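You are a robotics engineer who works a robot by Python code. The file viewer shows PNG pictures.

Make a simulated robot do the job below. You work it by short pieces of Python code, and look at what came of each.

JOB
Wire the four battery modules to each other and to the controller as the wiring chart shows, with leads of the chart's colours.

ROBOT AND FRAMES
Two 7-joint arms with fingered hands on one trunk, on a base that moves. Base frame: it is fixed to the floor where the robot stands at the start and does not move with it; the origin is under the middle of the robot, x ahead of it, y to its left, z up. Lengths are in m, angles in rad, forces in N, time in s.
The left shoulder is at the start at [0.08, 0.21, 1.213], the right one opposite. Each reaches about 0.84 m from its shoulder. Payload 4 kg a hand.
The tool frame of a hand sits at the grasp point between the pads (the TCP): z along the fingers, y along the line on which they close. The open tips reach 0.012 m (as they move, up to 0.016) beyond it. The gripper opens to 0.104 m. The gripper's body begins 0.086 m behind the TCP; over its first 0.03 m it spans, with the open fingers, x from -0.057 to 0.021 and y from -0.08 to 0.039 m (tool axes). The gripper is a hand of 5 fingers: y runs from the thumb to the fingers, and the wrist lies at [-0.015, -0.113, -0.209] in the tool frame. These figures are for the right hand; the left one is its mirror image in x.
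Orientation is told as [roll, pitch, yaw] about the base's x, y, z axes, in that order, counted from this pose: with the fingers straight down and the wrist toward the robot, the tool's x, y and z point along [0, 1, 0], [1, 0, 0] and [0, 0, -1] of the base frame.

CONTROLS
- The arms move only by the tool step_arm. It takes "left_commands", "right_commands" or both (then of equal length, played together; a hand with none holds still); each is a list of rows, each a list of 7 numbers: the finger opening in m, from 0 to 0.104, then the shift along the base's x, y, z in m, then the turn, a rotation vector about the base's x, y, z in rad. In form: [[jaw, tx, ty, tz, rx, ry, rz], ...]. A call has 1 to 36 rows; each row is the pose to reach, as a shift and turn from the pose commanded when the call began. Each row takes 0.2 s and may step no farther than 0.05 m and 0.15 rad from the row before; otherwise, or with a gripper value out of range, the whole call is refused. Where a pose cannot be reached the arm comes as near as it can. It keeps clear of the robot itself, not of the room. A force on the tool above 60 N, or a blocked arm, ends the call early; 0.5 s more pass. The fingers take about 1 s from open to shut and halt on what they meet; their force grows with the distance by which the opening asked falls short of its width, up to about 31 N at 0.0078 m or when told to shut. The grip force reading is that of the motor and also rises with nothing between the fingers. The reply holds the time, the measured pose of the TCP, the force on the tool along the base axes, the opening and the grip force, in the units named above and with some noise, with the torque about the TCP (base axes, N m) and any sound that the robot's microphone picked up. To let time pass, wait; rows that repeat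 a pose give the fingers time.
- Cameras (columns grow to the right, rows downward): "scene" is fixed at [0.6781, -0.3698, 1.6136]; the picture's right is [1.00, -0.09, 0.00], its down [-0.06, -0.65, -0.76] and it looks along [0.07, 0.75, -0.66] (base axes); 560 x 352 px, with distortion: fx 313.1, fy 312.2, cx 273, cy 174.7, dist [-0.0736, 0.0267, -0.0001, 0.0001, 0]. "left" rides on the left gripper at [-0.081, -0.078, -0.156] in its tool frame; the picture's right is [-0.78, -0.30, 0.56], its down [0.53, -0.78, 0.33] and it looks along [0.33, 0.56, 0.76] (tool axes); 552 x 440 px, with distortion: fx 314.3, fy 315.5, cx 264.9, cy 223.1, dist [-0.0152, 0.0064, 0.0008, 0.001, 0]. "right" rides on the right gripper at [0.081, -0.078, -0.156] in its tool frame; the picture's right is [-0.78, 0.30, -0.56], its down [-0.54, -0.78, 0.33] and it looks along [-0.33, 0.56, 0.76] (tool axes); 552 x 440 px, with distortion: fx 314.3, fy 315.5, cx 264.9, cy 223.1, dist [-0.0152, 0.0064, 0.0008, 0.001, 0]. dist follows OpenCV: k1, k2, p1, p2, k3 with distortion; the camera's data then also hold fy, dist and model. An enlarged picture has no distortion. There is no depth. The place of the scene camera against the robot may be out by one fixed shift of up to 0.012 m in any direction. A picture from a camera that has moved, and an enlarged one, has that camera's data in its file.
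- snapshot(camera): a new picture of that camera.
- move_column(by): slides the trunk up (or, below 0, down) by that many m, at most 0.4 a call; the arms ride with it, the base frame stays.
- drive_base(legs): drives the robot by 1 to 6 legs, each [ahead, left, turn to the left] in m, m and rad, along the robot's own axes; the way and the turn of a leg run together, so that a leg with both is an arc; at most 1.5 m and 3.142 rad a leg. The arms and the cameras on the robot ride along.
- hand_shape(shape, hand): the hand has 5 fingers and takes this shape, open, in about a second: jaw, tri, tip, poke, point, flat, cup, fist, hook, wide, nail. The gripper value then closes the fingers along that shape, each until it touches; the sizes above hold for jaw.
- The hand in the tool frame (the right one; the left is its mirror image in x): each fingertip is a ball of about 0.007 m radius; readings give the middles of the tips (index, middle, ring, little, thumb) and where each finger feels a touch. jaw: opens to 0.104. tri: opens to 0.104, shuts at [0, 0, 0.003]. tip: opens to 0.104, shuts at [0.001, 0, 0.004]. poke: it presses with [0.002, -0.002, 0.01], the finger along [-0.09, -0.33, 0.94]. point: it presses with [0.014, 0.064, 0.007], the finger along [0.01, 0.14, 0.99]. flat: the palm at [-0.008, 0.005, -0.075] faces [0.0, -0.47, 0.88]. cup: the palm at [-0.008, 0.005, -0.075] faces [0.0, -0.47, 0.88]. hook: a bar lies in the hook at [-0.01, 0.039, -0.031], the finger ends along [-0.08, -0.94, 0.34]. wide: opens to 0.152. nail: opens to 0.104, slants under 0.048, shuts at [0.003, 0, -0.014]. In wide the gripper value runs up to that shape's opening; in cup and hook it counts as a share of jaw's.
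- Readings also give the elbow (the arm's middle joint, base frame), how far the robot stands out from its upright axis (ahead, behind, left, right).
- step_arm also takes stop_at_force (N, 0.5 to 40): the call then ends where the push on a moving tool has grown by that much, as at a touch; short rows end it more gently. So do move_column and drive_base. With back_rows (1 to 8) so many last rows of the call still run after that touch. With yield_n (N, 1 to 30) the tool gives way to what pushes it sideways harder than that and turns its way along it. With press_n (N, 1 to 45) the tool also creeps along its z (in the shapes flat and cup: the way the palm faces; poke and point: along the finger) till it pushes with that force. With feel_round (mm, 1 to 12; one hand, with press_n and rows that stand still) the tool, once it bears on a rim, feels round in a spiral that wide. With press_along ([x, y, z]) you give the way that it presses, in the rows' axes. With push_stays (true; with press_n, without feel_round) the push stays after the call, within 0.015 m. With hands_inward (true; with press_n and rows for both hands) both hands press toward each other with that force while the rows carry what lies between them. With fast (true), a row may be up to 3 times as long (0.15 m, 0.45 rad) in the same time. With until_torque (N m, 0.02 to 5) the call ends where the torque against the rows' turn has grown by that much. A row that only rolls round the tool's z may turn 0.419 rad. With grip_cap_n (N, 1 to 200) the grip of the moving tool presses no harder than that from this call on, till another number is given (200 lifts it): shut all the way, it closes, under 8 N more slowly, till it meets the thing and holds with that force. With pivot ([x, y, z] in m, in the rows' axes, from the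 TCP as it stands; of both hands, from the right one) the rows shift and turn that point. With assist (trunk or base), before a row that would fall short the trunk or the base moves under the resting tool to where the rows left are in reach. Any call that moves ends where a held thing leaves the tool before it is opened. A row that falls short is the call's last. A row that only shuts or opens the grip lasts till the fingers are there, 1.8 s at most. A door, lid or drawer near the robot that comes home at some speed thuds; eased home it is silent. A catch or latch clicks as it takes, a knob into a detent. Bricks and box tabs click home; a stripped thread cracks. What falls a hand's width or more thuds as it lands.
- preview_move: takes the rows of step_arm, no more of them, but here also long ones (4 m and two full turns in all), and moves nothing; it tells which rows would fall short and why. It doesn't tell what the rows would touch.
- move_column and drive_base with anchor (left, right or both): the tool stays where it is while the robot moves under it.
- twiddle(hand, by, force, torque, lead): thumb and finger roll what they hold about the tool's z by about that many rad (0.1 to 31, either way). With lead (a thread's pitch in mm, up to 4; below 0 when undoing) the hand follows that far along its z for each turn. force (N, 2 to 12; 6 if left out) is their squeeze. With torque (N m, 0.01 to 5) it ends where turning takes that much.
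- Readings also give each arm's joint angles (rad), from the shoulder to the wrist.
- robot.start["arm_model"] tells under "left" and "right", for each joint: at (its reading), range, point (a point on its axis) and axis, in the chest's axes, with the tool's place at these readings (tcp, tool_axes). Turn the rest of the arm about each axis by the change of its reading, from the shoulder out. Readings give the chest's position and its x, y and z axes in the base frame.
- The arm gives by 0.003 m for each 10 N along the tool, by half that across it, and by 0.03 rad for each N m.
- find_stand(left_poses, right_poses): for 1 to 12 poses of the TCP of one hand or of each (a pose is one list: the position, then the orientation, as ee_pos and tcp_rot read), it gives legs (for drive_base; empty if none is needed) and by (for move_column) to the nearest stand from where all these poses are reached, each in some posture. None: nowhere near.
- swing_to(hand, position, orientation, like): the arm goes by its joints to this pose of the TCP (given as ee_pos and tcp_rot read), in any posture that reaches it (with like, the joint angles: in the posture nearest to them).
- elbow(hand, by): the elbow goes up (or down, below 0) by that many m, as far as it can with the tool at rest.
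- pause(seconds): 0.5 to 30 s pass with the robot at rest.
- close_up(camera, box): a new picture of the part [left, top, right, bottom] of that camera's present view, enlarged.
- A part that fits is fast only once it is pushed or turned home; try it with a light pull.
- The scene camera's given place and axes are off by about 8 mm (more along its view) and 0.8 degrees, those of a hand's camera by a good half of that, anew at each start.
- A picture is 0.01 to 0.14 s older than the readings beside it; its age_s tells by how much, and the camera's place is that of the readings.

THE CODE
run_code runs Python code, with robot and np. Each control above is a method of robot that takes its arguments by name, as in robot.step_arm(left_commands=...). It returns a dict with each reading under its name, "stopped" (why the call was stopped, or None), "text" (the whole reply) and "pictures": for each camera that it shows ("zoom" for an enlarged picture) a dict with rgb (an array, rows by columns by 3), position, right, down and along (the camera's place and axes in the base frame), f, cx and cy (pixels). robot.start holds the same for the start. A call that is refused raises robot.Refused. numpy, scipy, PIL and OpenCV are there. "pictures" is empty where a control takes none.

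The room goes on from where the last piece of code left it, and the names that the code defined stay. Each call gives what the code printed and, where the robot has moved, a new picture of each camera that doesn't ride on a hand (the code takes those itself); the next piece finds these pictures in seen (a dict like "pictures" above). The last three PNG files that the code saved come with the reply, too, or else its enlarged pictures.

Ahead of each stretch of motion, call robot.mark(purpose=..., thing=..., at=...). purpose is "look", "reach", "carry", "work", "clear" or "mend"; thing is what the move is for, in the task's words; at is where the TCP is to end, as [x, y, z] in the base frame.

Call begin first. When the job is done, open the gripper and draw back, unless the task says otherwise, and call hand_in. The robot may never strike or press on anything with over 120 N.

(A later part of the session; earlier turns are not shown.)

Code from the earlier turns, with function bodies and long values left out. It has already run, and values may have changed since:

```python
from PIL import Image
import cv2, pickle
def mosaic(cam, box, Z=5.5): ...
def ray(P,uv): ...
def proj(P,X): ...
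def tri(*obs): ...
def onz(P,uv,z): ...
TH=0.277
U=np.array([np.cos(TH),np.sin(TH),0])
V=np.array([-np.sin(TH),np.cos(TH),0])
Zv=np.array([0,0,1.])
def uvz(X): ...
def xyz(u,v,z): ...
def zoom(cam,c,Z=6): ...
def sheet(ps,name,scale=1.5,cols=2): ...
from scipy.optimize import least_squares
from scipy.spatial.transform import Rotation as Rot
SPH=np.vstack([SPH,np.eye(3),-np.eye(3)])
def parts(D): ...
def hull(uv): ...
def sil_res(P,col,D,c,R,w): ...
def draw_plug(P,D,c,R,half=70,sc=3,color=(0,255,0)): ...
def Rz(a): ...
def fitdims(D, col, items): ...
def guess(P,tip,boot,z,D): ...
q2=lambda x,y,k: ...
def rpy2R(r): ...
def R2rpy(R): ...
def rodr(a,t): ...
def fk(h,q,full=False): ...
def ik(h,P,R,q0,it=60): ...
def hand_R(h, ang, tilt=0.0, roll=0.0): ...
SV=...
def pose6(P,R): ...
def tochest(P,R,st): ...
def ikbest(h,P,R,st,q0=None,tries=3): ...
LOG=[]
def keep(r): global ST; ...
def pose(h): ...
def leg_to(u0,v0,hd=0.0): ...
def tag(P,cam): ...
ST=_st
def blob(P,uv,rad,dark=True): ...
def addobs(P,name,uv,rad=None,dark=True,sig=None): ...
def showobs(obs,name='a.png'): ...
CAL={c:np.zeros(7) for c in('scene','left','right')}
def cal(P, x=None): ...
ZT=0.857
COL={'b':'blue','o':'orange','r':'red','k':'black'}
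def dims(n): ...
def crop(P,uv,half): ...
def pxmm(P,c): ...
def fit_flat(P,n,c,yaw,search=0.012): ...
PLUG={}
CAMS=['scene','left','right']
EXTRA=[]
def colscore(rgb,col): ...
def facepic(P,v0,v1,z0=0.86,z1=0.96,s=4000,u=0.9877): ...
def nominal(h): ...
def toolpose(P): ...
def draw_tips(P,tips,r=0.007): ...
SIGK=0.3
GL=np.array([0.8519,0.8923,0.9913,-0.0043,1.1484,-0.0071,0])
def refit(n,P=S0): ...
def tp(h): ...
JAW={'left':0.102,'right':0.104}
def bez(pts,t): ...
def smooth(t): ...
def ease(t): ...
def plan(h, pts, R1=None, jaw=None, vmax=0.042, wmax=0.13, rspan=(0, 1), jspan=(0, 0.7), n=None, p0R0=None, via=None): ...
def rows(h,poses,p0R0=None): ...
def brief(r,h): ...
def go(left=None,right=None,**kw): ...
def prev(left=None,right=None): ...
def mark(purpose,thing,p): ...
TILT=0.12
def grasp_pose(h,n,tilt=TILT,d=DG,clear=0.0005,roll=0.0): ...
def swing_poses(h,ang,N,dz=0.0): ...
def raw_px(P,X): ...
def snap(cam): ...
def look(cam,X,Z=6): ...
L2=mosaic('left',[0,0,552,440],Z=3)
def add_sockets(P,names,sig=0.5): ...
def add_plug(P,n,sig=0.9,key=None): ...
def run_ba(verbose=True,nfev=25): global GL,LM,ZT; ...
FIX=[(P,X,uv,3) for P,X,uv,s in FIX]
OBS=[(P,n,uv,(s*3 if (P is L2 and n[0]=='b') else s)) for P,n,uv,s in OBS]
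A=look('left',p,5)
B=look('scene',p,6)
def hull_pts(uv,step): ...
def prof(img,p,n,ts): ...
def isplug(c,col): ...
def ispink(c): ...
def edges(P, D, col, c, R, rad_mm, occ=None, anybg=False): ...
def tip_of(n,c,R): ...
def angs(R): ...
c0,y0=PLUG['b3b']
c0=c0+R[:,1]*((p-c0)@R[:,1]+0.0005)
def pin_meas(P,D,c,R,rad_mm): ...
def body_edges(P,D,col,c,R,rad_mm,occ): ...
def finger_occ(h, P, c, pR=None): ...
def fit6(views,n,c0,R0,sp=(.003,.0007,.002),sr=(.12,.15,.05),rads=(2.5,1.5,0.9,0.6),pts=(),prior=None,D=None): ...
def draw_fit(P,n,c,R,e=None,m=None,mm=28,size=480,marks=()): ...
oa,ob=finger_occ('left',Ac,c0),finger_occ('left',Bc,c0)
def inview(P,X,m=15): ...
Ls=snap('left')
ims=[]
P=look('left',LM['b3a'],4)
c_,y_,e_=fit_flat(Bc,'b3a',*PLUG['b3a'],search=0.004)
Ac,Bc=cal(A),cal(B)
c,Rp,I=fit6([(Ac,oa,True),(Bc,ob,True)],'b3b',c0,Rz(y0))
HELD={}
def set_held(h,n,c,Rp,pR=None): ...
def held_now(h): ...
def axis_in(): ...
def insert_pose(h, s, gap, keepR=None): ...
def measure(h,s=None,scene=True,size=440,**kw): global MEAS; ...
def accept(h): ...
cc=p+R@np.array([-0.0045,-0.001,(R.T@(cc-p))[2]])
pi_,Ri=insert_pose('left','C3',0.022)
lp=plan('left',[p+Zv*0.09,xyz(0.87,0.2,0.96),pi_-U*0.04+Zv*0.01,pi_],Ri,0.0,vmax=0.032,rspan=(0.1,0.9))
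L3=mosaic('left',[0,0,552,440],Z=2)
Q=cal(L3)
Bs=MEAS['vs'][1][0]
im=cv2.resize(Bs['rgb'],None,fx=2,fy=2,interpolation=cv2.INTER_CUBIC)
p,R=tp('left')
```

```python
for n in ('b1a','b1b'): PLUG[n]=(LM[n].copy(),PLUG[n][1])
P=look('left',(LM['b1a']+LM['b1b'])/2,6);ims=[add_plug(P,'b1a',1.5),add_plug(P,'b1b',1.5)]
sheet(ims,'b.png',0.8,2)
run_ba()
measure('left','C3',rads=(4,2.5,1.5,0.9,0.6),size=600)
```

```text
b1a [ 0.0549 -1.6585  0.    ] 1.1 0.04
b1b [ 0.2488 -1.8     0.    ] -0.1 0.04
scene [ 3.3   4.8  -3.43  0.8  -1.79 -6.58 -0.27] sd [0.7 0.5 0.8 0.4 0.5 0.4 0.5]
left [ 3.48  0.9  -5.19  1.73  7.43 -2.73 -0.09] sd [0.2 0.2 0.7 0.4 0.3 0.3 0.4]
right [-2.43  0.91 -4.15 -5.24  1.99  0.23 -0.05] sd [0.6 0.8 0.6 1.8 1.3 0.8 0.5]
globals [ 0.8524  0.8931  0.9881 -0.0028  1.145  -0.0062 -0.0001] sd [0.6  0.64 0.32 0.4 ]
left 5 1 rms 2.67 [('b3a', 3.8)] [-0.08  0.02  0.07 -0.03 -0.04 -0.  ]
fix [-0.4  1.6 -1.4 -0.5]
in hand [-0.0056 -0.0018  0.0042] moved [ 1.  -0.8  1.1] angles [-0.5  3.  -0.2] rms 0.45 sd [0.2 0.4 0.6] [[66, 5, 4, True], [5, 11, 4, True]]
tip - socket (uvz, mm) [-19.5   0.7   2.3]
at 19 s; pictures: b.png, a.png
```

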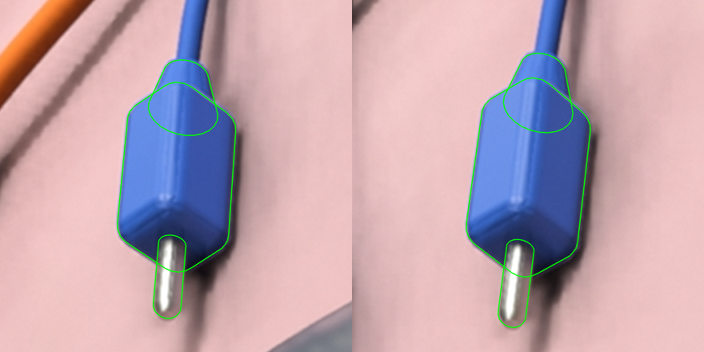

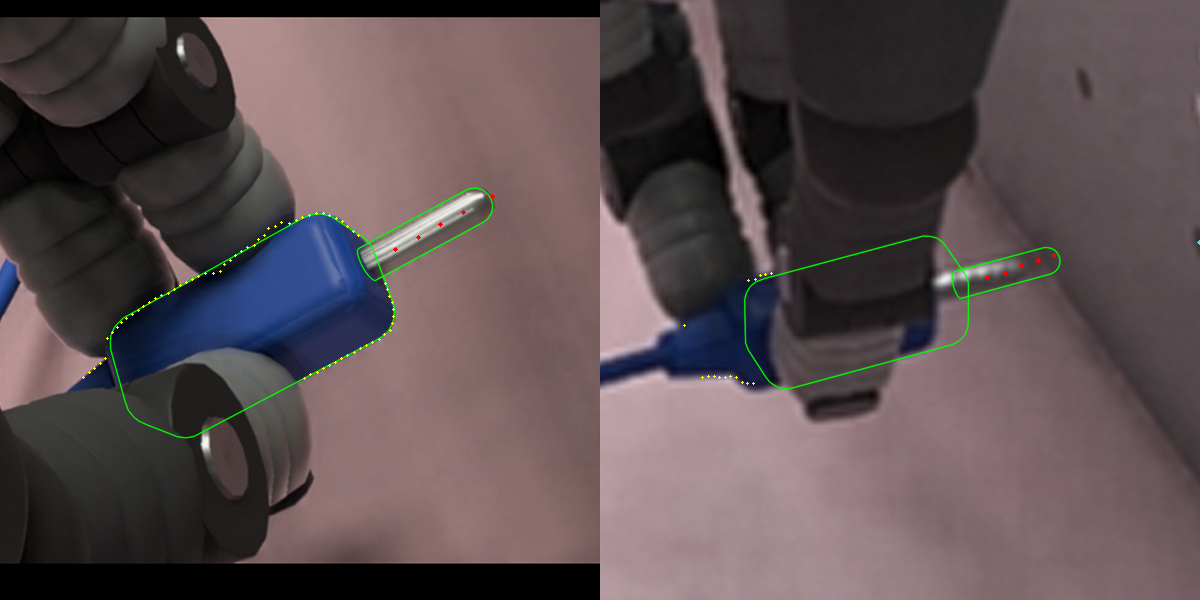

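```python
print('ages',[(c,snap(c)['age_s']) for c in CAMS]);pa=tp('left')[0]
r=keep(robot.pause(seconds=0.5));print('moved since',(tp('left')[0]-pa)*1e3,[(c,snap(c)['age_s']) for c in CAMS],r['left_ft_force'])
bad=[id(o[0]) for o in OBS[-2:]]+[id(L2)]
OBS=[o for o in OBS if id(o[0]) not in bad]
P=look('left',(LM['b1a']+LM['b1b'])/2,6);ims=[add_plug(P,'b1a',1.5),add_plug(P,'b1b',1.5)]
FIX=[(P,X,uv,6) for P,X,uv,s in FIX]
run_ba()
measure('left','C3',rads=(4,2.5,1.5,0.9,0.6),size=520)
```

```text
ages [('scene', 0.032), ('left', 0.029), ('right', 0.041)]
moved since [-2.0833  0.2043 -0.5789] [('scene', 0.076), ('left', 0.039), ('right', 0.018)] [1.1, 0.6, 0.1]
b1a [-0.9758  0.6287  0.    ] 0.9 0.05
b1b [-0.4905  0.1959  0.    ] -0.3 0.04
scene [ 3.04  4.25 -4.07  0.6  -1.94 -5.97 -0.3 ] sd [0.7 0.6 0.9 0.4 0.5 0.3 0.5]
left [ 3.21  1.14 -5.73  1.92  7.88 -2.52 -0.31] sd [0.4 0.3 0.9 0.4 0.3 0.3 0.4]
right [-2.39  1.35 -4.93 -4.98  2.47  0.64 -0.05] sd [0.7 0.8 0.8 1.8 1.3 0.8 0.5]
globals [ 0.853   0.8936  0.9876 -0.0025  1.1446 -0.0055 -0.0001] sd [0.87 0.91 0.36 0.42]
left 4 1 rms 2.74 [('b3a', 3.9)] [ 0.01  0.01  0.   -0.01  0.02  0.03]
fix [ 0.1  0.4 -0.4 -0.6]
in hand [-0.0055 -0.0022  0.0037] moved [ 0.8 -1.1  1.6] angles [-0.1  1.6 -0.9] rms 0.47 sd [0.2 0.3 0.5] [[65, 4, 4, True], [8, 17, 4, True]]
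tip - socket (uvz, mm) [-21.2   1.3   0.9]
at 19 s; pictures: scene, a.png
```

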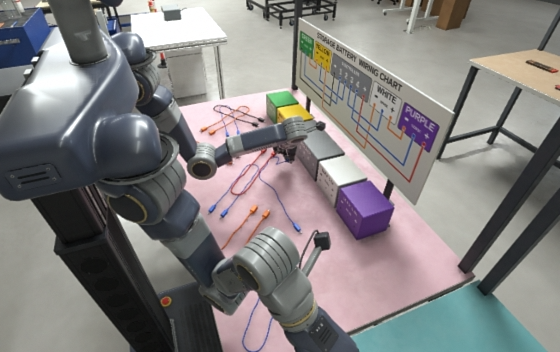

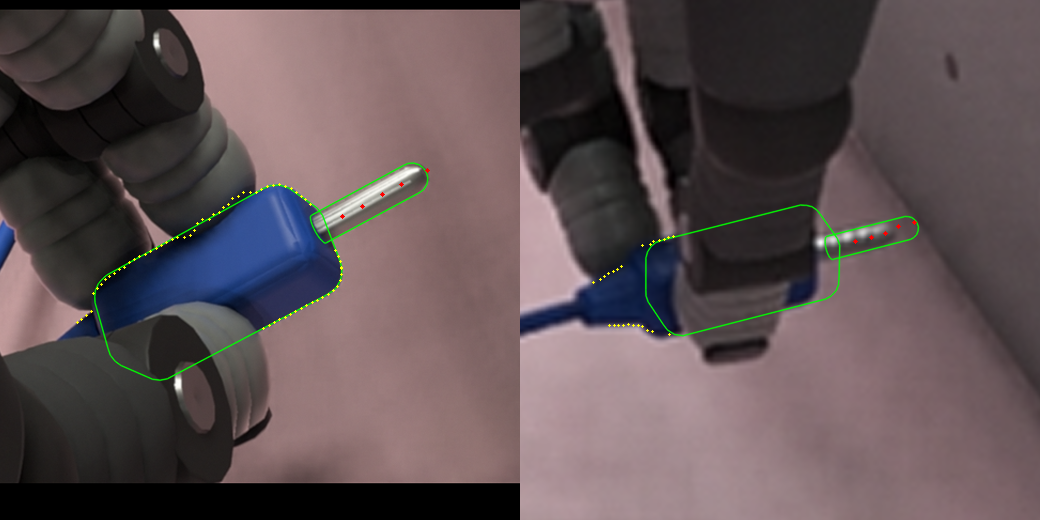

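```python
def gray(P): return cv2.cvtColor(P['rgb'],cv2.COLOR_RGB2GRAY).astype(np.float32)
rec=[]
for k in range(3):
    if k: r=keep(robot.pause(seconds=0.5))
    a=zoom('left',(120,120),6);b=zoom('scene',(290,155),6);c_=zoom('right',(200,120),6)
    for P,cm in((a,'left'),(c_,'right')): P['cam']=cm
    rec.append((a,b,c_));print(toolpose(a)[0],R2rpy(toolpose(a)[1]),ST['left_ee_pos'],ST['left_tcp_rot'],'|',toolpose(c_)[0],R2rpy(toolpose(c_)[1]),ST['right_ee_pos'],'|',ST['robot x, y, heading'],ST['chest position'])
    if k: print('  shifts px',[np.round(cv2.phaseCorrelate(gray(x)[s],gray(y)[s])[0],2) for x,y,s in zip(rec[0],rec[k],(np.s_[:,:],np.s_[60:220,200:320],np.s_[:,:]))])
sheet([rec[0][0],rec[0][2]],'a.png',0.5,2)
```

```text
[0.8182 0.5296 0.8968] [-0.1193 -0.0061  1.8549] [0.8187, 0.5292, 0.897] [-0.119, -0.007, 1.854] | [ 0.7871 -0.2047  1.0484] [-0.0031  0.0058 -0.7687] [0.7868, -0.2052, 1.0478] | [0.3767, 0.1862, 0.28] [0.3761, 0.1857, 1.2732]
[0.8183 0.5297 0.8968] [-0.1193 -0.0061  1.8551] [0.8189, 0.5293, 0.8971] [-0.119, -0.007, 1.854] | [ 0.7871 -0.2047  1.0484] [-0.0031  0.0059 -0.7687] [0.7869, -0.2052, 1.0478] | [0.3767, 0.1862, 0.28] [0.3761, 0.1857, 1.2732]
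  shifts px [array([0.07, 0.26]), array([ 0.2 , -0.15]), array([-0.01, -0.01])]
[0.8183 0.5297 0.8969] [-0.1194 -0.006   1.8551] [0.8189, 0.5293, 0.8971] [-0.119, -0.007, 1.854] | [ 0.7872 -0.2047  1.0484] [-0.0031  0.0059 -0.7687] [0.7869, -0.2052, 1.0478] | [0.3767, 0.1862, 0.28] [0.3761, 0.1857, 1.2732]
  shifts px [array([0.01, 0.35]), array([ 0.22, -0.15]), array([ 0.01, -0.  ])]
at 20 s; pictures: scene, a.png
```

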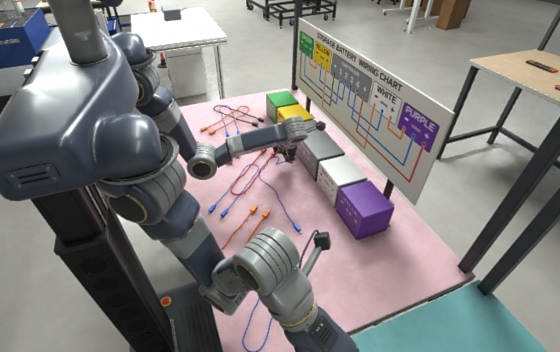

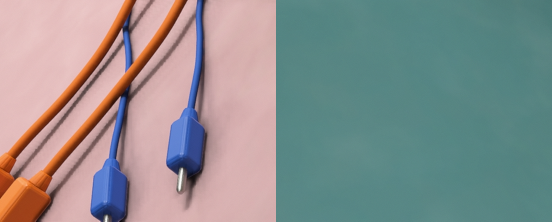

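```python
VSIG=[.0008]*3+[.0008]*3
def run_ba(verbose=True,nfev=12):
    global ZT,LM,GL,VIEWC
    names=sorted({o[1] for o in OBS});views=[]
    for o in OBS:
        if vkey(o[0]) not in views: views.append(vkey(o[0]))
    X0=[]
    for n in names:
        ob=[(cal(P),uv) for P,m,uv,s in OBS if m==n]
        if n in LM: X0.append(LM[n])
        elif n[0]=='c':
            o,d=ray(*ob[0]);X0.append(o+d*(1.146-o@U)/(d@U))
        elif n[0]=='f': X0.append(tri(*ob)[0])
        else: X0.append(onz(*ob[0],ZT+dims(n)['H']/2))
    nv=len(views);nl=len(names)
    x0=np.r_[np.concatenate([CAL[c] for c in CAMS]),GL,np.zeros(6*nv),np.ravel(X0)]
    groups={}
    for P,n,uv,s in OBS: groups.setdefault(id(P),[P,[],[],[]]);g=groups[id(P)];g[1].append(names.index(n));g[2].append(uv);g[3].append(s*SIGK)
    def prep(P):
        raw=P.get('raw',P);C=np.c_[raw['right'],raw['down'],raw['along']];u_,_,vt=np.linalg.svd(C)
        return raw['position'],u_@vt,P['cx'],P['cy'],raw['f']
    def pj(pp,x,X):
        o,C,cx,cy,f_=pp;w=x[3:6];a=np.linalg.norm(w);Y=(X-o-C@x[:3])@(C@rodr(w/max(a,1e-12),a));return Y[...,:2]/Y[...,2:]*f_*(1+x[6])+[cx,cy]
    groups=[(P,np.array(i),np.array(uv),np.array(s),CAMS.index(P['cam']),views.index(vkey(P)),prep(P)) for P,i,uv,s in groups.values()]
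    fx=[(prep(P),CAMS.index(P['cam']),Xf,uv,s) for P,Xf,uv,s in FIX]
    isS=np.array([n in SV for n in names]);isC=np.array([n[0]=='c' for n in names]);isP=np.array([n[0] in 'bork' for n in names])
    hP=np.array([dims(n)['H']/2 for n in names])[isP]
    pri=np.r_[[.008,.008,.012,.012,.012,.012,.0005],[.004,.004,.004,.007,.007,.007,.0005],[.004,.004,.004,.007,.007,.007,.0005]]
    vs=np.concatenate([[1e-5]*6 if v[0]=='scene' else VSIG for v in views])
    def f(x):
        g=x[21:28];vw=x[28:28+6*nv].reshape(nv,6);X=x[28+6*nv:].reshape(nl,3);res=[]
        for P,i,uv,s,ci,vi,pp in groups:
            xx=x[7*ci:7*ci+7].copy();xx[:6]+=vw[vi];res.append(((pj(pp,xx,X[i])-uv)/s[:,None]).ravel())
        u=X@U;v=X@V
        res+=[x[:21]/pri,vw.ravel()/vs,(X[isP,2]-g[0]-hP)/.0002,(X[isS,2]-g[1])/.00005,(u[isS]-g[2]-g[3]*v[isS])/.0001,(u[isC]-g[4]-g[5]*v[isC]-g[6]*(X[isC,2]-1.15))/.0001,[g[6]/0.02]]
        L=dict(zip(names,X))
        for e in EXTRA: res.append(e(L,g[0]))
        for pp,ci,Xf,uv,s in fx: res.append((pj(pp,x[7*ci:7*ci+7],Xf)-uv)/s)
        return np.concatenate(res)
    s=least_squares(f,x0,x_scale=0.001,max_nfev=6);s=least_squares(f,s.x,loss='soft_l1',f_scale=2,x_scale=0.001,max_nfev=nfev);x=s.x
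    for i,c in enumerate(CAMS): CAL[c]=x[7*i:7*i+7]
    GL=x[21:28];ZT=x[21];LM.update(zip(names,x[28+6*nv:].reshape(nl,3)));VIEWC=dict(zip(views,x[28:28+6*nv].reshape(nv,6)))
    sd=np.sqrt(np.diag(np.linalg.inv(s.jac.T@s.jac)))
    if verbose:
        for i,c in enumerate(CAMS): print(c,(CAL[c]*1e3).round(2),'sd',(sd[7*i:7*i+7]*1e3).round(1))
        print('globals',x[21:25],'sd',(sd[21:25]*1e3).round(2))
        k=0
        for P,i,uv,sg,ci,vi,pp in groups:
            r=s.fun[k:k+2*len(i)].reshape(-1,2);k+=2*len(i);nr=np.linalg.norm(r,axis=1)
            if nr.max()>2.5: print(P['cam'],vi,[(names[a],round(float(b),1)) for a,b in zip(i,nr) if b>2.5])
        if verbose>1:
            for v in views[1:]: print(v[0],(VIEWC[v]*1e3).round(1))
            if FIX: print('fix',s.fun[-2*len(FIX):].round(1))
def vkey(P): return (P['cam'],)+tuple(np.round(P.get('raw',P)['position'],4))
def calv(P): return cal(P,CAL[P['cam']]+np.r_[VIEWC.get(vkey(P),np.zeros(6)),0])
add_sockets(L2,['P+','Ps','P-']);print()
# the held plug as each camera alone sees it: its middle, as a free point
n='b3b';c0,R0=MEAS['c'],MEAS['R'];pR=tp('left');ims=[]
Pl=look('left',c0+R0[:,0]*0.008,5);Ps=look('scene',c0,6)
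cl,Rl,I=fit6([(cal(Pl),finger_occ('left',cal(Pl),c0,pR),True)],n,c0,R0);print(I['rms'],I['n'],angs(Rl))
cs,Rs,I=fit6([(cal(Ps),[o*1 for o in finger_occ('left',cal(Ps),c0-U*0.003,(pR[0]-U*0.002,pR[1]))],True)],n,c0-U*0.003,R0,sp=(.003,.002,.002),sr=(.02,.03,.02));print(I['rms'],I['n'],angs(Rs),uvz(cs-cl)*1e3)
e,m=I['E'][0][1:3];sheet([draw_fit(cal(Ps),n,cs,Rs,e,m,mm=38,size=500)],'a.png',1,1)
OBS+=[(Pl,'f1',proj(cal(Pl),cl+Rl[:,0]*0.012),5),(Ps,'f1',proj(cal(Ps),cs+Rs[:,0]*0.012),2)]
P=look('left',(LM['b1a']+LM['b1b'])/2,6);OBS=[o for o in OBS if not(o[1] in('b1a','b1b') and o[0]['cam']=='left')];add_plug(P,'b1a',1.5),add_plug(P,'b1b',1.5)
run_ba(2);print(uvz(LM['f1']-cl-Rl[:,0]*0.012)*1e3)
```

```text
P+ [-6.   0.6] Ps [-5.3  0.3] P- [-4.7  0.3] 
0.42 [[65, 6, 4, True]] [ 0.4  0.6 -1.5]
0.22 [[14, 20, 4, True]] [ 0.   0.7 -1. ] [-3.1997  0.2923 -0.0957]
b1a [-1.4383  0.9754  0.    ] 0.8 0.06
b1b [-0.8903  0.5354  0.    ] -0.4 0.05
scene [ 7.97  3.46 -0.98 -0.93 -5.78 -6.25 -0.02] sd [1.9 1.  2.3 0.6 1.8 1.5 0.5]
left [ 2.82  0.61 -2.68 -0.7   9.21 -4.02 -0.03] sd [0.5 0.6 1.5 1.6 1.1 1.7 0.5]
right [-4.03  0.12 -2.17 -4.05  2.37 -1.83  0.01] sd [1.4 1.2 1.4 2.3 1.8 1.9 0.5]
globals [ 0.8511  0.8913  0.9892 -0.006 ] sd [1.31 1.33 0.83 2.19]
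left [-0.3 -0.2 -0.1  0.7 -0.5 -0.1]
left [ 0.4  0.4  0.3 -0.9 -0.3 -0.9]
right [-0.1  0.  -0.1 -0.1  0.  -0. ]
left [-0.3 -0.1  0.1  0.1  0.7  0.7]
left [ 1.  -0.1 -0.4  0.1  0.2  0.2]
left [-0.1 -0.5  0.1  0.2  0.   0.1]
fix [-0.1  0.9 -0.2 -0.3]
[-1.3416  3.382  -4.476 ]
at 20 s; pictures: a.png
```

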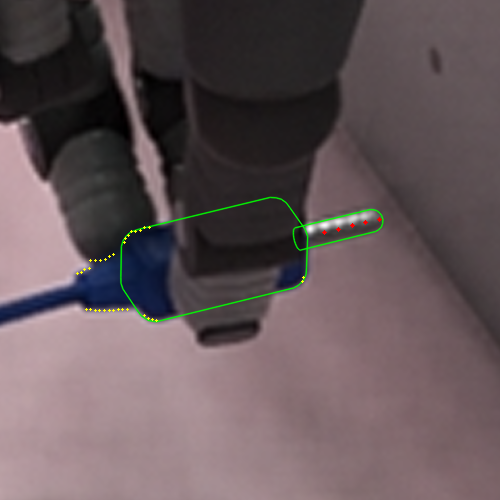

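```python
p,R=tp('left');pf=(p+pose('left')[0])/2
f1T=np.array([-0.0055,-0.0003,0.0058])+HELD['left']['R'][:,0]*0.012
EXTRA[:]=[lambda L,zt,pf=pf,R=R:(R.T@(L['f1']-pf)-f1T)/[.002,.0009,.0009],
 lambda L,zt:[(zt-0.8508)/0.0009,(L['C3'][2]-zt-0.040)/0.0003],
 lambda L,zt:[(np.linalg.norm(L['P+']-L['Y-'])-0.610)/0.0005]]
run_ba(2);print(R.T@(LM['f1']-pf),f1T)
print([round(float(np.linalg.norm(LM[a]-LM[b]))*1e3,1) for a,b in zip(list(SV)[:-1],list(SV)[1:])])
def measure(h,s=None,scene=True,size=440,sp=(.003,.0006,.0012),sr=(.08,.12,.04),rads=(3,2,1.2,0.8,0.6),pts=(),show=True):
    # plug in the hand from the hand camera; the scene camera ties it to the room; the hand's true place may be off by DP
    H=HELD[h];n=H['n'];D=dims(n);col=COL[n[0]];p,R=tp(h);c0,R0=p+R@H['c'],R@H['R'];ctr=c0+R0[:,0]*0.008;pp=parts(D)
    d0=(pose(h)[0]-p)/2 if np.linalg.norm(pose(h)[0]-p)<0.005 else np.zeros(3)
    cp=c0-R[:,1]*(H['c'][1]+0.0003)*0.7
    Pl=cal(look(h,ctr,5));vs=[(Pl,finger_occ(h,Pl,c0,(p,R)),0)]
    if scene: Ps=cal(look('scene',ctr,6));vs.append((Ps,finger_occ(h,Ps,c0,(p+d0,R)),1))
    x=np.r_[np.zeros(6),d0];un=lambda x:(c0+R0@x[:3],R0@Rot.from_rotvec(x[3:6]).as_matrix())
    for rad in rads:
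        c,Rp=un(x);E=[(P,body_edges(P,D,col,c+w*x[6:],Rp,rad,occ),pin_meas(P,D,c+w*x[6:],Rp,max(rad,1.2)),pxmm(P,c),w) for P,occ,w in vs]
        def f(x):
            c_,Rp=un(x);res=[R0.T@(c_-cp)/sp,x[3:6]/sr,(x[6:]-d0)/0.0008]
            for P,e,(mid,tq),k,w in E:
                c=c_+w*x[6:]
                for (q,nn),pi in zip(e,(0,1)):
                    if len(q): res.append(((proj(P,pp[pi]@Rp.T+c)@nn.T).max(0)-(q*nn).sum(1))/((0.5*k+0.7)*(1+0.5*pi)))
                a,b=proj(P,np.array([c,c+Rp[:,0]*0.02]));nn=np.array([a[1]-b[1],b[0]-a[0]]);nn/=np.linalg.norm(nn)
                for q,_ in mid: res.append([(q-a)@nn/(0.25*k+0.35)])
                if tq: res.append([((proj(P,pp[2]@Rp.T+c)@tq[1]).max()-tq[0]@tq[1])/(0.3*k+0.8)])
            for i,uv,sg in pts: res.append((proj(vs[i][0],c_+vs[i][2]*x[6:]+Rp[:,0]*(D['L']/2+D['pl']-D['pr']))-uv)/sg)
            return np.concatenate(res)
        so=least_squares(f,x,loss='soft_l1',f_scale=0.8,x_scale=[.001]*3+[.03]*3+[.001]*3,max_nfev=15);x=so.x
    c,Rp=un(x);t_=tip_of(n,c+x[6:],Rp);C=np.linalg.inv(so.jac.T@so.jac);L=D['L']/2+D['pl']
    J=np.c_[np.eye(3),np.array([[0,0,0],[0,0,L],[0,-L,0]]),R0.T]
    print('in hand',R.T@(c-p),'moved',(x[:3]*1e3).round(1),'angles',angs(Rp),'dp',(uvz(x[6:])*1e3).round(1),'d0',(uvz(d0)*1e3).round(1),'rms',round(float(np.sqrt(np.mean(so.fun[9:]**2))),2),'sd',(np.sqrt(np.diag(J@C@J.T))*1e3).round(1),[[len(q) for q,_ in e]+[len(m[0]),m[1] is not None] for P,e,m,k,w in E])
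    if s: print('tip - socket (uvz, mm)',(uvz(t_-LM[s])*1e3).round(1))
    global MEAS;MEAS=dict(c=c,R=Rp,vs=vs,pR=(p,R),dp=x[6:],tip=t_,h=h)
    if show: sheet([draw_fit(P,n,c+w*x[6:],Rp,e,m,mm=30 if not w else 40,size=size,marks=[LM[s]] if s else ()) for P,e,m,k,w in E],'a.png',1,2)
HELD['left']['c']=np.array([-0.0052,-0.0005,0.0056])
measure('left','C3',size=500)
```

```text
scene [ 7.25  3.14 -1.21 -1.02 -5.02 -5.64 -0.01] sd [1.8 0.8 1.3 0.5 1.6 1.4 0.5]
left [ 2.72  0.69 -3.2   0.03  9.62 -3.26 -0.01] sd [0.4 0.5 0.9 1.4 1.1 1.6 0.5]
right [-3.76  0.16 -2.57 -4.62  2.77 -1.13  0.01] sd [1.1 1.2 1.1 2.3 1.8 1.8 0.5]
globals [ 0.8517  0.8918  0.9889 -0.0051] sd [0.71 0.72 0.7  2.02]
left [-0.5 -0.2  0.   0.5 -0.6 -0.2]
left [ 0.4  0.1  0.4 -0.9 -0.3 -1.1]
right [-0.1  0.  -0.1 -0.1  0.  -0. ]
left [-0.3 -0.2  0.   0.1  0.7  0.6]
left [ 1.1 -0.2 -0.4  0.1  0.2  0.2]
left [-0.3 -0.1 -0.1  0.3  0.1  0.3]
fix [ 0.   0.9 -0.2 -0.2]
[-0.0155  0.0004  0.0082] [-0.0174 -0.0003  0.0072]
[40.0, 40.0, 60.1, 40.0, 40.0, 60.0, 41.0, 36.0, 36.0, 36.0, 40.9, 60.1, 40.1, 39.9, 60.2, 39.6, 39.8]
in hand [-0.0042 -0.0004  0.0064] moved [-0.9  0.1 -0.9] angles [ 0.8  0.  -1.2] dp [-0.6 -0.1 -0.2] d0 [ 0.2 -0.3  0.1] rms 0.31 sd [0.6 0.9 0.9] [[66, 7, 4, True], [16, 18, 4, True]]
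tip - socket (uvz, mm) [-23.2   2.9  -0.8]
at 20 s; pictures: a.png
```

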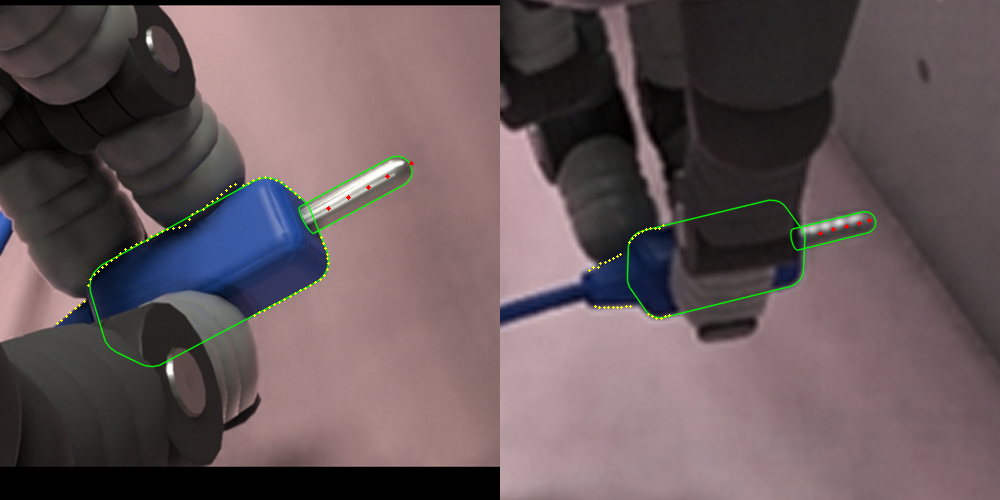

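```python
def approach(h,s,force=5,over=0.001,off=(0,0),step=0.004):
    # from the last measure: line the pin up on the way and go in along the socket's axis
    M=MEAS;p,R=M['pR'];set_held(h,HELD[h]['n'],M['c'],M['R'],(p,R));D=dims(HELD[h]['n']);a=axis_in()
    gap=(LM[s]-M['tip'])@a;sh=-M['dp']+V*off[0]+Zv*off[1]
    p1,R1=insert_pose(h,s,0.006,keepR=R);p1=p1+sh
    ps=plan(h,[p1-a*0.006,p1],R1,n=max(3,int(np.ceil(np.linalg.norm(p1-p)/0.005))))
    L=0.006+D['pl']+over;N=int(np.ceil(L/step));ps+=[(JAW[h],p1+a*L*k/N,R1) for k in range(1,N+1)]
    global HOME;HOME=p1+a*(0.006+D['pl'])
    mark('work','%s lead, plug into %s'%(COL[HELD[h]['n'][0]],SNAME(s)),HOME)
    r=go(**{h:ps},stop_at_force=force);state(h);return r
def SNAME(s): return dict(P='purple',W='white',C='controller',Y='yellow',G='green')[s[0]]+' '+dict(s='sense').get(s[1],s[1])
def state(h):
    p=(tp(h)[0]+pose(h)[0])/2;print('   to home (uvz, mm)',(uvz(HOME-p)*1e3).round(1))
def views(h,s,size=440):
    P=cal(look('scene',LM[s]-U*0.02,6));k=pxmm(P,LM[s]);Q=crop(P,proj(P,LM[s]-U*0.02),50*k)
    a=cv2.resize(Q['rgb'],(size,int(size*Q['rgb'].shape[0]/Q['rgb'].shape[1])),interpolation=cv2.INTER_CUBIC)
    b=look(h,tp(h)[0],3.5)['rgb'];b=cv2.resize(b,(int(size*552/443),size))
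    sheet([b,a],'a.png',1,2)
r=approach('left','C3');print(r['left_torque'])
views('left','C3')
```

```text
t 22.8 left uvz [0.9648 0.2827 0.8979] F [-1.1  0.9 -0.1] w 0.0076 g 19.8 q [-0.298, 0.632, 0.044, 1.159, -0.705, -1.801, 1.707] stopped stopped in row 10 (left hand): the force on the tool changed by as much as was asked; the commanded pose now lies on the row's line, as far along as the tool got
   > left_touch: [[-0.0087, 0.0064, 0.004], [0.0081, 0.0054, 0.0033], -, -, [0.0006, -0.0049, 0.0028]]
   > left joints allow a turn about the tool's z of: [4.712, -1.396]
   > stopped in row 10 (left hand): the force on the tool changed by as much as was asked; the commanded pose now lies on the row's line, as far along as the tool got
   to home (uvz, mm) [ 3.9 -0.1  0.1]
[0.01, 0.0, 0.01]
at 23 s; pictures: scene, a.png
```

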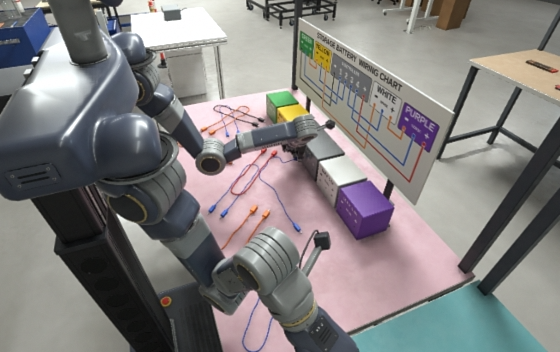

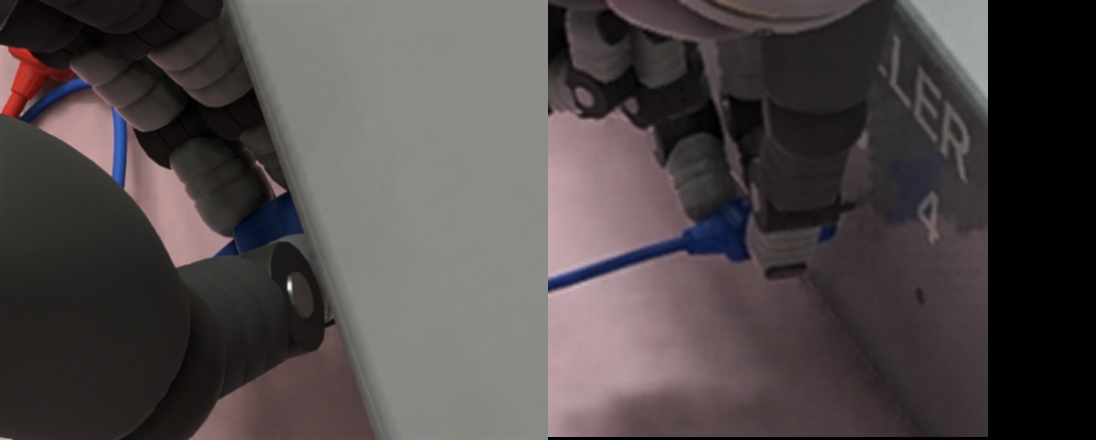

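```python
def push(h,dist,force,step=0.002,**kw):
    p,R=tp(h);a=axis_in();N=int(np.ceil(abs(dist)/step))
    r=go(**{h:[(JAW[h],p+a*dist*k/N,R) for k in range(1,N+1)]},stop_at_force=force,**kw);state(h);return r
r=push('left',0.009,18);print(r['left_torque'],r['left_fingertips'])
views('left','C3')
```

```text
t 24.2 left uvz [0.969  0.2831 0.8964] F [-11.8   3.    1.4] w 0.0075 g 20.0 q [-0.295, 0.66, 0.045, 1.112, -0.707, -1.796, 1.712] stopped None
   > left_touch: [[-0.0072, 0.0069, 0.0038], [0.0082, 0.0066, 0.0029], -, -, [0.0019, -0.0051, 0.0027]]
   > left joints allow a turn about the tool's z of: [4.712, -1.396]
   to home (uvz, mm) [0.5 0.5 1. ]
[0.02, 0.03, 0.11] [[-0.0065, 0.0108, 0.004], [0.0081, 0.0108, 0.0037], [0.0249, -0.0054, -0.065], [0.0371, -0.0054, -0.0697], [0.0004, -0.01, 0.0017]]
at 24 s; pictures: scene, a.png
```

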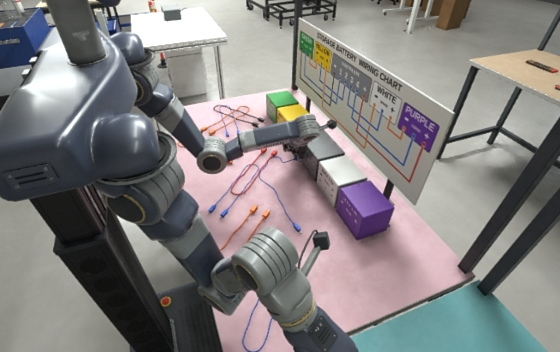

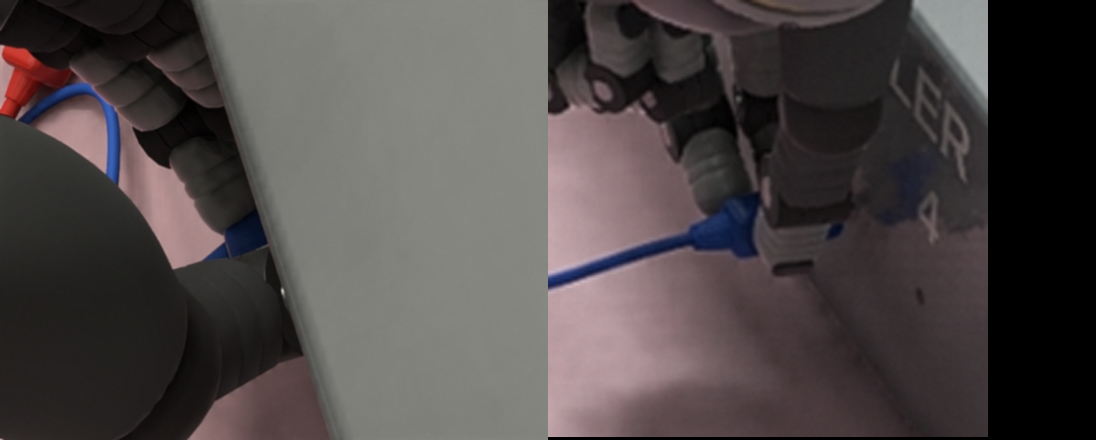

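```python
def seat(s,n,h=None,cam='scene',g0=0.001,size=440,show=True,Z=6):
    D=dims(n);a=axis_in();R0=np.c_[a,np.cross(Zv,a),Zv];c0=LM[s]-a*(D['L']/2+g0)
    P=cal(look(cam,c0,Z));occ=finger_occ(h,P,c0) if h else []
    c,R,I=fit6([(P,occ,False)],n,c0,R0,sp=(.004,.0004,.0004),sr=(.1,.03,.03),rads=(3,2,1.2,0.8,0.6))
    gap=(LM[s]-c)@a-D['L']/2
    print(s,'gap mm',round(gap*1e3,1),'side',(uvz(c+R[:,0]*D['L']/2-LM[s])[1:]*1e3).round(1),angs(R),I['rms'],I['n'],I['sd'])
    e,m=I['E'][0][1:3];im=draw_fit(P,n,c,R,e,None,mm=34,size=size,marks=[LM[s]])
    if show: sheet([im],'a.png',1,1)
    return im
seat('C3','b3b','left',size=600);print(LOG[-1][-300:])
```

```text
C3 gap mm 2.8 side [0.1 0.1] [-0.2 -0.6 -0.8] 0.13 [[21, 18, 0, False]] [0.6 0.8 0.8]
a turn about the tool's z of: [4.712, -1.396]
trunk travel left (down, up): [-0.648, 0.192]
robot x, y, heading: [0.3765, 0.1862, 0.28]
stands out: [0.576, 0.27, 0.29, 0.571]
chest position: [0.3739, 0.1872, 1.2719]
chest axes: [[0.9609, 0.277, 0.0], [-0.277, 0.9609, 0.0004], [0.0001, -0.0004, 1.0]]
at 24 s; pictures: a.png
```

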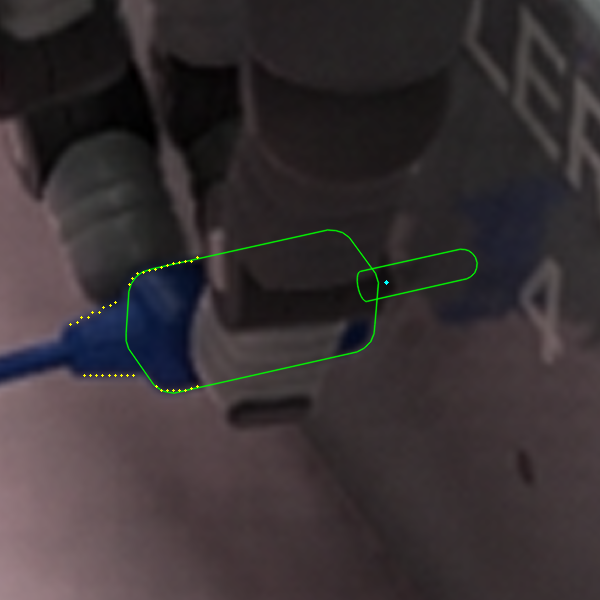

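```python
p,R=tp('left');a=axis_in()
r=go([(0.0,p+a*0.002*k+V*0.0002*k,R) for k in range(1,6)],stop_at_force=14,grip_cap_n=31);state('left');print(r['left_torque'],r['left_fingertips'])
seat('C3','b3b','left',size=500)
```

```text
t 25.7 left uvz [0.9785 0.2831 0.8959] F [-11.4   2.    2. ] w 0.0069 g 30.7 q [-0.286, 0.688, 0.047, 1.065, -0.703, -1.772, 1.716] stopped None
   > left_touch: [[-0.001, 0.0073, 0.0032], [0.0124, 0.0077, 0.0033], -, -, [0.0069, -0.0051, 0.0015]]
   > left joints allow a turn about the tool's z of: [4.363, -1.396]
   > heard: snap
   to home (uvz, mm) [-9.4 -0.   1. ]
[0.07, 0.05, 0.01] [[-0.0012, 0.0113, 0.003], [0.0118, 0.0113, 0.0053], [0.0249, -0.0054, -0.065], [0.0371, -0.0054, -0.0697], [0.0077, -0.0101, 0.0024]]
C3 gap mm -0.3 side [0.2 0.2] [ 0.1 -0.3 -0.9] 0.24 [[20, 17, 0, False]] [0.7 0.9 0.9]
at 26 s; pictures: scene, a.png
```

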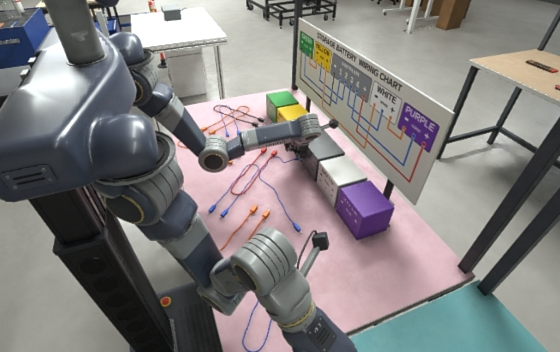

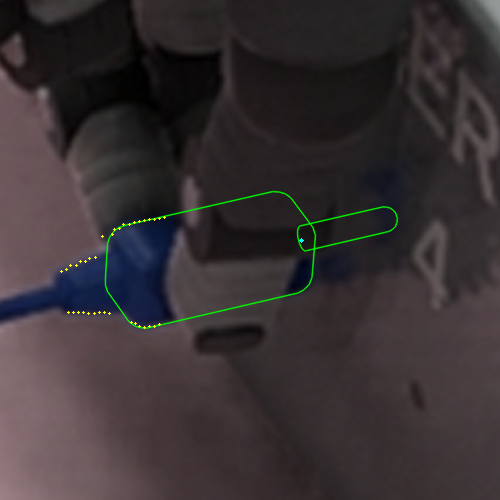

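```python
p,R=tp('left');a=axis_in();mark('work','blue lead, light pull on the plug in controller 3',p-a*0.009)
r=go([(0.0,p-a*d,R) for d in (0.004,0.008,0.011,0.0125,0.0125)]);state('left');print(r['left_torque'],r['left_fingertips'])
seat('C3','b3b','left',size=400,show=False)
P=cal(look('scene',xyz(0.83,0.15,ZT),3));c,y,e=fit_flat(cal(look('scene',PLUG['b3a'][0],6)),'b3a',*PLUG['b3a'],search=0.02);print(uvz(c),np.degrees(y-TH),e)
sheet([P],'a.png',1.6,1)
```

```text
t 27.2 left uvz [0.9669 0.2872 0.8953] F [-11.6   3.3  -2.1] w 0.0041 g 31.5 q [-0.291, 0.646, 0.049, 1.127, -0.705, -1.798, 1.712] stopped None
   > left_touch: [[-0.017, 0.0081, 0.0045], [0.0055, 0.0054, 0.003], -, -, [-0.0029, -0.0066, 0.0034]]
   > left joints allow a turn about the tool's z of: [4.712, -1.396]
   to home (uvz, mm) [ 2.  -3.9  2.2]
[-0.1, -0.04, 0.47] [[-0.0156, 0.0079, 0.0028], [0.0086, 0.0092, 0.0028], [0.0249, -0.0054, -0.065], [0.0371, -0.0054, -0.0697], [-0.0019, -0.011, 0.0033]]
C3 gap mm 0.7 side [0.1 0.1] [ 0.2 -0.1 -0.1] 0.14 [[18, 18, 0, False]] [0.5 0.8 0.7]
[0.8422 0.0068 0.8573] -80.07123692059162 0.10443596877307806
at 27 s; pictures: scene, a.png
```

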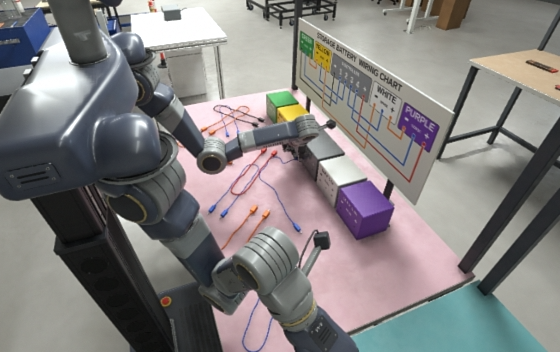

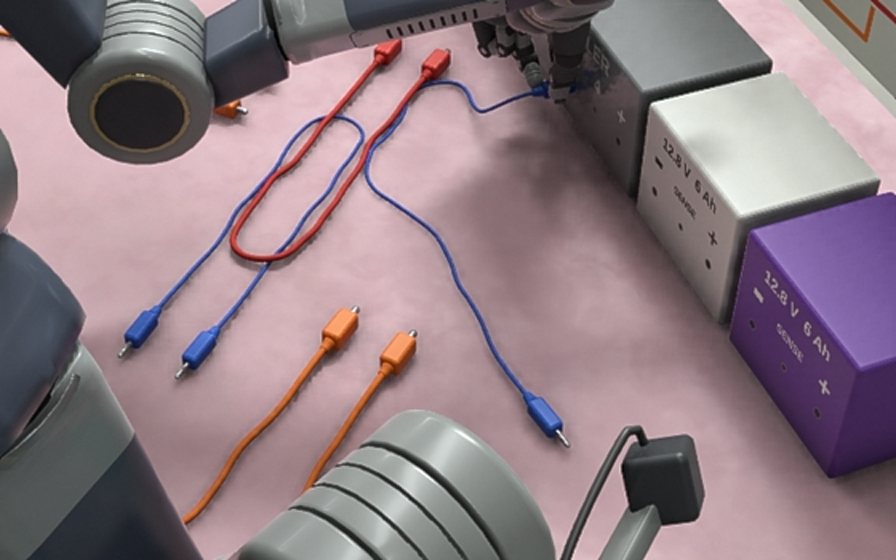

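```python
def upd(n,cam='scene',search=0.008,Z=6):
    c,y=PLUG[n];c=c.copy();c[2]=ZT+dims(n)['H']/2
    P=cal(look(cam,c,Z));c2,y2,e=fit_flat(P,n,c,y,search);print(n,cam,uvz(c2),round(float(np.degrees(y2-TH)),1),'shift',(uvz(c2-c)*1e3).round(1)[:2],'err',round(e,2));PLUG[n]=(c2,y2);return P
def hold(ps,k=1): return ps+[ps[-1]]*k
upd('b3a')
p,R=tp('left');a=axis_in();mark('clear','blue lead, plug in controller 3',p-a*0.02+Zv*0.035)
r=go([(0.022,p-a*0.003,R)]);print(r['left_fingertips'])
DG=0.0165
g,Rg=grasp_pose('left','b3a',d=DG);pre=g+Zv*0.045;p,R=tp('left')
lp=hold(plan('left',[p+Zv*0.07-a*0.015,xyz(0.87,0.2,0.97),pre+Zv*0.06,pre],Rg,0.026,rspan=(0.15,0.9)))
print(len(lp));mark('reach','blue lead, plug for white sense',pre)
r=go(lp)
im=seat('C3','b3b',size=440,show=False)
P=upd('b3a','left',Z=4);sheet([im,draw_fit(P,'b3a',PLUG['b3a'][0],Rz(PLUG['b3a'][1]),size=440,mm=40)],'a.png',1,2)
```

```text
b3a scene [0.8421 0.0065 0.8576] -80.1 shift [ 1.4 -3.2] err 0.1
t 27.9 left uvz [0.9684 0.2828 0.8953] F [-5.5  0.2 -2.4] w 0.0126 g 0.0 q [-0.295, 0.639, 0.047, 1.141, -0.703, -1.796, 1.705] stopped None
   > left_touch: [[-0.0237, 0.0205, -0.0096], -, -, -, -]
   > left joints allow a turn about the tool's z of: [4.712, -1.396]
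[[-0.0143, 0.0129, 0.0032], [0.0094, 0.0126, 0.0022], [0.0249, -0.0054, -0.065], [0.0371, -0.0054, -0.0697], [-0.0024, -0.0135, 0.0033]]
20
t 33.0 left uvz [0.8414 0.0072 0.9118] F [0.1 0.5 0.4] w 0.0261 g 0.1 q [-0.613, 0.34, -0.291, 1.641, -0.412, -1.543, 1.042] stopped None
   > left joints allow a turn about the tool's z of: [4.189, -2.443]
C3 gap mm -0.4 side [-0.1 -0.1] [ 0.2  0.1 -0.7] 0.22 [[83, 17, 0, False]] [0.3 0.7 0.6]
b3a left [0.8415 0.0059 0.8576] -80.4 shift [-0.6 -0.6] err 0.1
at 33 s; pictures: scene, a.png
```

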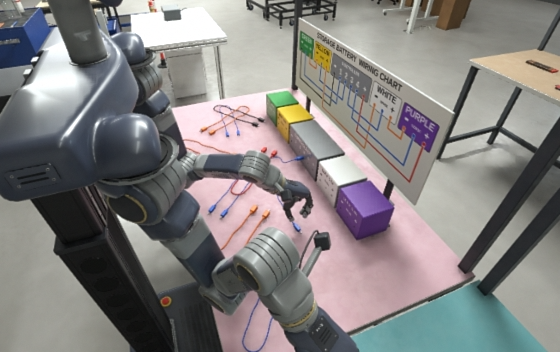

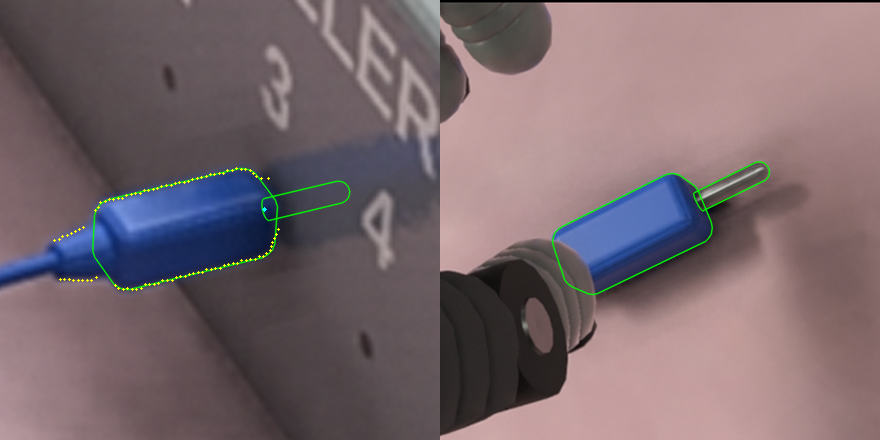

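```python
def grasp(h,n,d=None,tilt=TILT,cap=22,clear=-0.0002,roll=0.0,thing=None,jaw=None):
    d=d or DG;g,Rg=grasp_pose(h,n,tilt,d,clear,roll);p,R=tp(h);dz=np.clip(pose(h)[0][2]-p[2],-0.003,0.003)/2
    g=g-Zv*dz;mark('reach',thing or COL[n[0]]+' lead, plug',g)
    ps=plan(h,[g+Zv*min(0.025,(p[2]-g[2])*0.6),g],Rg,jaw,vmax=0.014);ps=hold(ps)+[(0.0,g,Rg)]
    r=go(**{h:ps},grip_cap_n=cap)
    c,y=PLUG[n];set_held(h,n,c-Zv*dz,Rz(y),(g,Rg));HELD[h]['c'][1]=-0.0003;HELD[h]['tilt']=tilt;HELD[h]['c0']=HELD[h]['c'].copy();print('held',HELD[h]['c'])
    return r
def carry(h,s,way,gap=0.020,lift=0.08,rspan=(0.1,0.9),vmax=0.034,check=False):
    p,R=tp(h);pi_,Ri=insert_pose(h,s,gap);a=axis_in()
    ps=hold(plan(h,[p+Zv*lift]+list(way)+[pi_-a*0.035+Zv*0.008,pi_],Ri,0.0,vmax=vmax,rspan=rspan),2)
    txt=robot.preview_move(**{h+'_commands':rows(h,ps)})['text']
    if check or not txt.startswith('every row'):
        print(len(ps),txt);print(np.array([uvz(a[1]) for a in ps]).round(3).tolist());return None
    mark('carry','%s lead, plug to %s'%(COL[HELD[h]['n'][0]],SNAME(s)),pi_)
    r=go(**{h:ps});measure(h,s);return r
r=grasp('left','b3a',thing='blue lead, plug for white sense')
r=carry('left','Ws',[xyz(0.84,0.07,0.94)])
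```

```text
t 36.1 left uvz [0.842  0.0093 0.8623] F [ 0.3 -2.  -0.4] w 0.0088 g 22.4 q [-0.6, 0.272, -0.293, 1.55, -0.428, -1.393, 1.089] stopped None
   > left_touch: [[-0.0075, 0.0073, 0.004], [0.0093, 0.0071, 0.003], -, -, [0.0001, -0.0049, 0.0033]]
   > left joints allow a turn about the tool's z of: [4.014, -2.269]
held [-0.0019 -0.0003  0.0061]
t 40.2 left uvz [0.9373 0.1066 0.8999] F [-0.4 -0.4  0.8] w 0.0086 g 22.1 q [-0.63, 0.815, 0.003, 0.869, -0.623, -1.941, 2.084] stopped None
   > left_touch: [[-0.0074, 0.0065, 0.003], [0.0101, 0.0068, 0.003], -, -, [0.002, -0.0048, 0.0022]]
   > left joints allow a turn about the tool's z of: [5.061, -1.047]
in hand [-0.0006 -0.0004  0.0058] moved [-1.4 -0.1  0.2] angles [-2.  -0.3  0.1] dp [ 0.1  0.7 -0.8] d0 [ 0.2  0.8 -0.7] rms 0.32 sd [0.5 0.8 1. ] [[64, 9, 4, True], [22, 20, 4, True]]
tip - socket (uvz, mm) [-21.9   0.3   1.5]
at 40 s; pictures: scene, a.png
```

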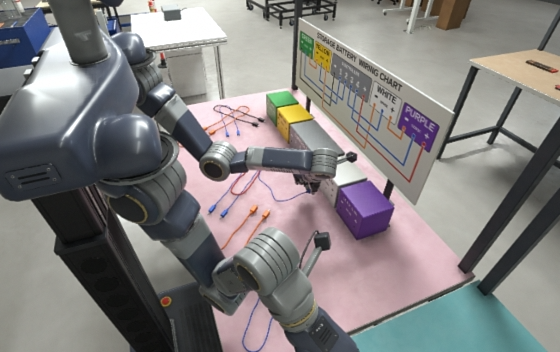

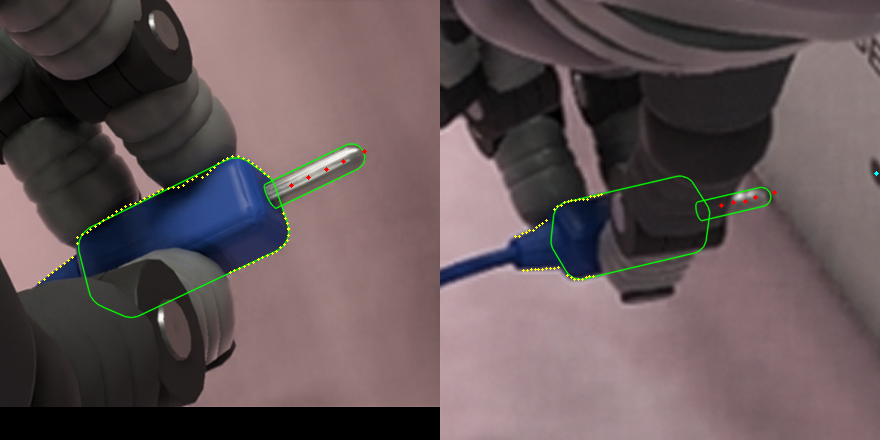

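```python
def togo(h): return (HOME-(tp(h)[0]+pose(h)[0])/2)@axis_in()
r=approach('left','Ws')
if togo('left')<0.008:
    r=push('left',togo('left')+0.007,20);print(r['left_torque'],r['left_fingertips'])
seat('Ws','b3a','left',size=440)
```

```text
t 42.9 left uvz [0.9701 0.1052 0.8969] F [ 1.2  0.1 -1.5] w 0.0085 g 22.2 q [-0.6, 0.941, 0.019, 0.644, -0.62, -1.854, 2.149] stopped stopped in row 10 (left hand): the force on the tool changed by as much as was asked; the commanded pose now lies on the row's line, as far along as the tool got
   > left_touch: [[-0.0069, 0.0069, 0.0043], [0.01, 0.0076, 0.0022], -, -, [0.0019, -0.0053, 0.0022]]
   > left joints allow a turn about the tool's z of: [4.189, -0.524]
   > stopped in row 10 (left hand): the force on the tool changed by as much as was asked; the commanded pose now lies on the row's line, as far along as the tool got
   to home (uvz, mm) [ 2.9 -0.6  0.9]
t 44.4 left uvz [0.9745 0.1082 0.8964] F [-11.5   2.7   1.6] w 0.0079 g 21.8 q [-0.59, 0.981, 0.021, 0.567, -0.616, -1.831, 2.157] stopped None
   > left_touch: [[-0.0081, 0.0061, 0.0029], [0.0109, 0.0071, 0.0029], -, -, [0.004, -0.0056, 0.0014]]
   > left joints allow a turn about the tool's z of: [4.014, -0.349]
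   to home (uvz, mm) [-1.6 -2.6  1.8]
[-0.01, -0.02, 0.05] [[-0.0084, 0.01, 0.0038], [0.0112, 0.011, 0.0031], [0.0249, -0.005, -0.0647], [0.0377, -0.0061, -0.0712], [0.0042, -0.01, 0.0021]]
Ws gap mm 3.4 side [0.5 0.2] [-0.1 -0.2 -1.4] 0.22 [[30, 18, 0, False]] [0.6 0.9 0.9]
at 44 s; pictures: scene, a.png
```

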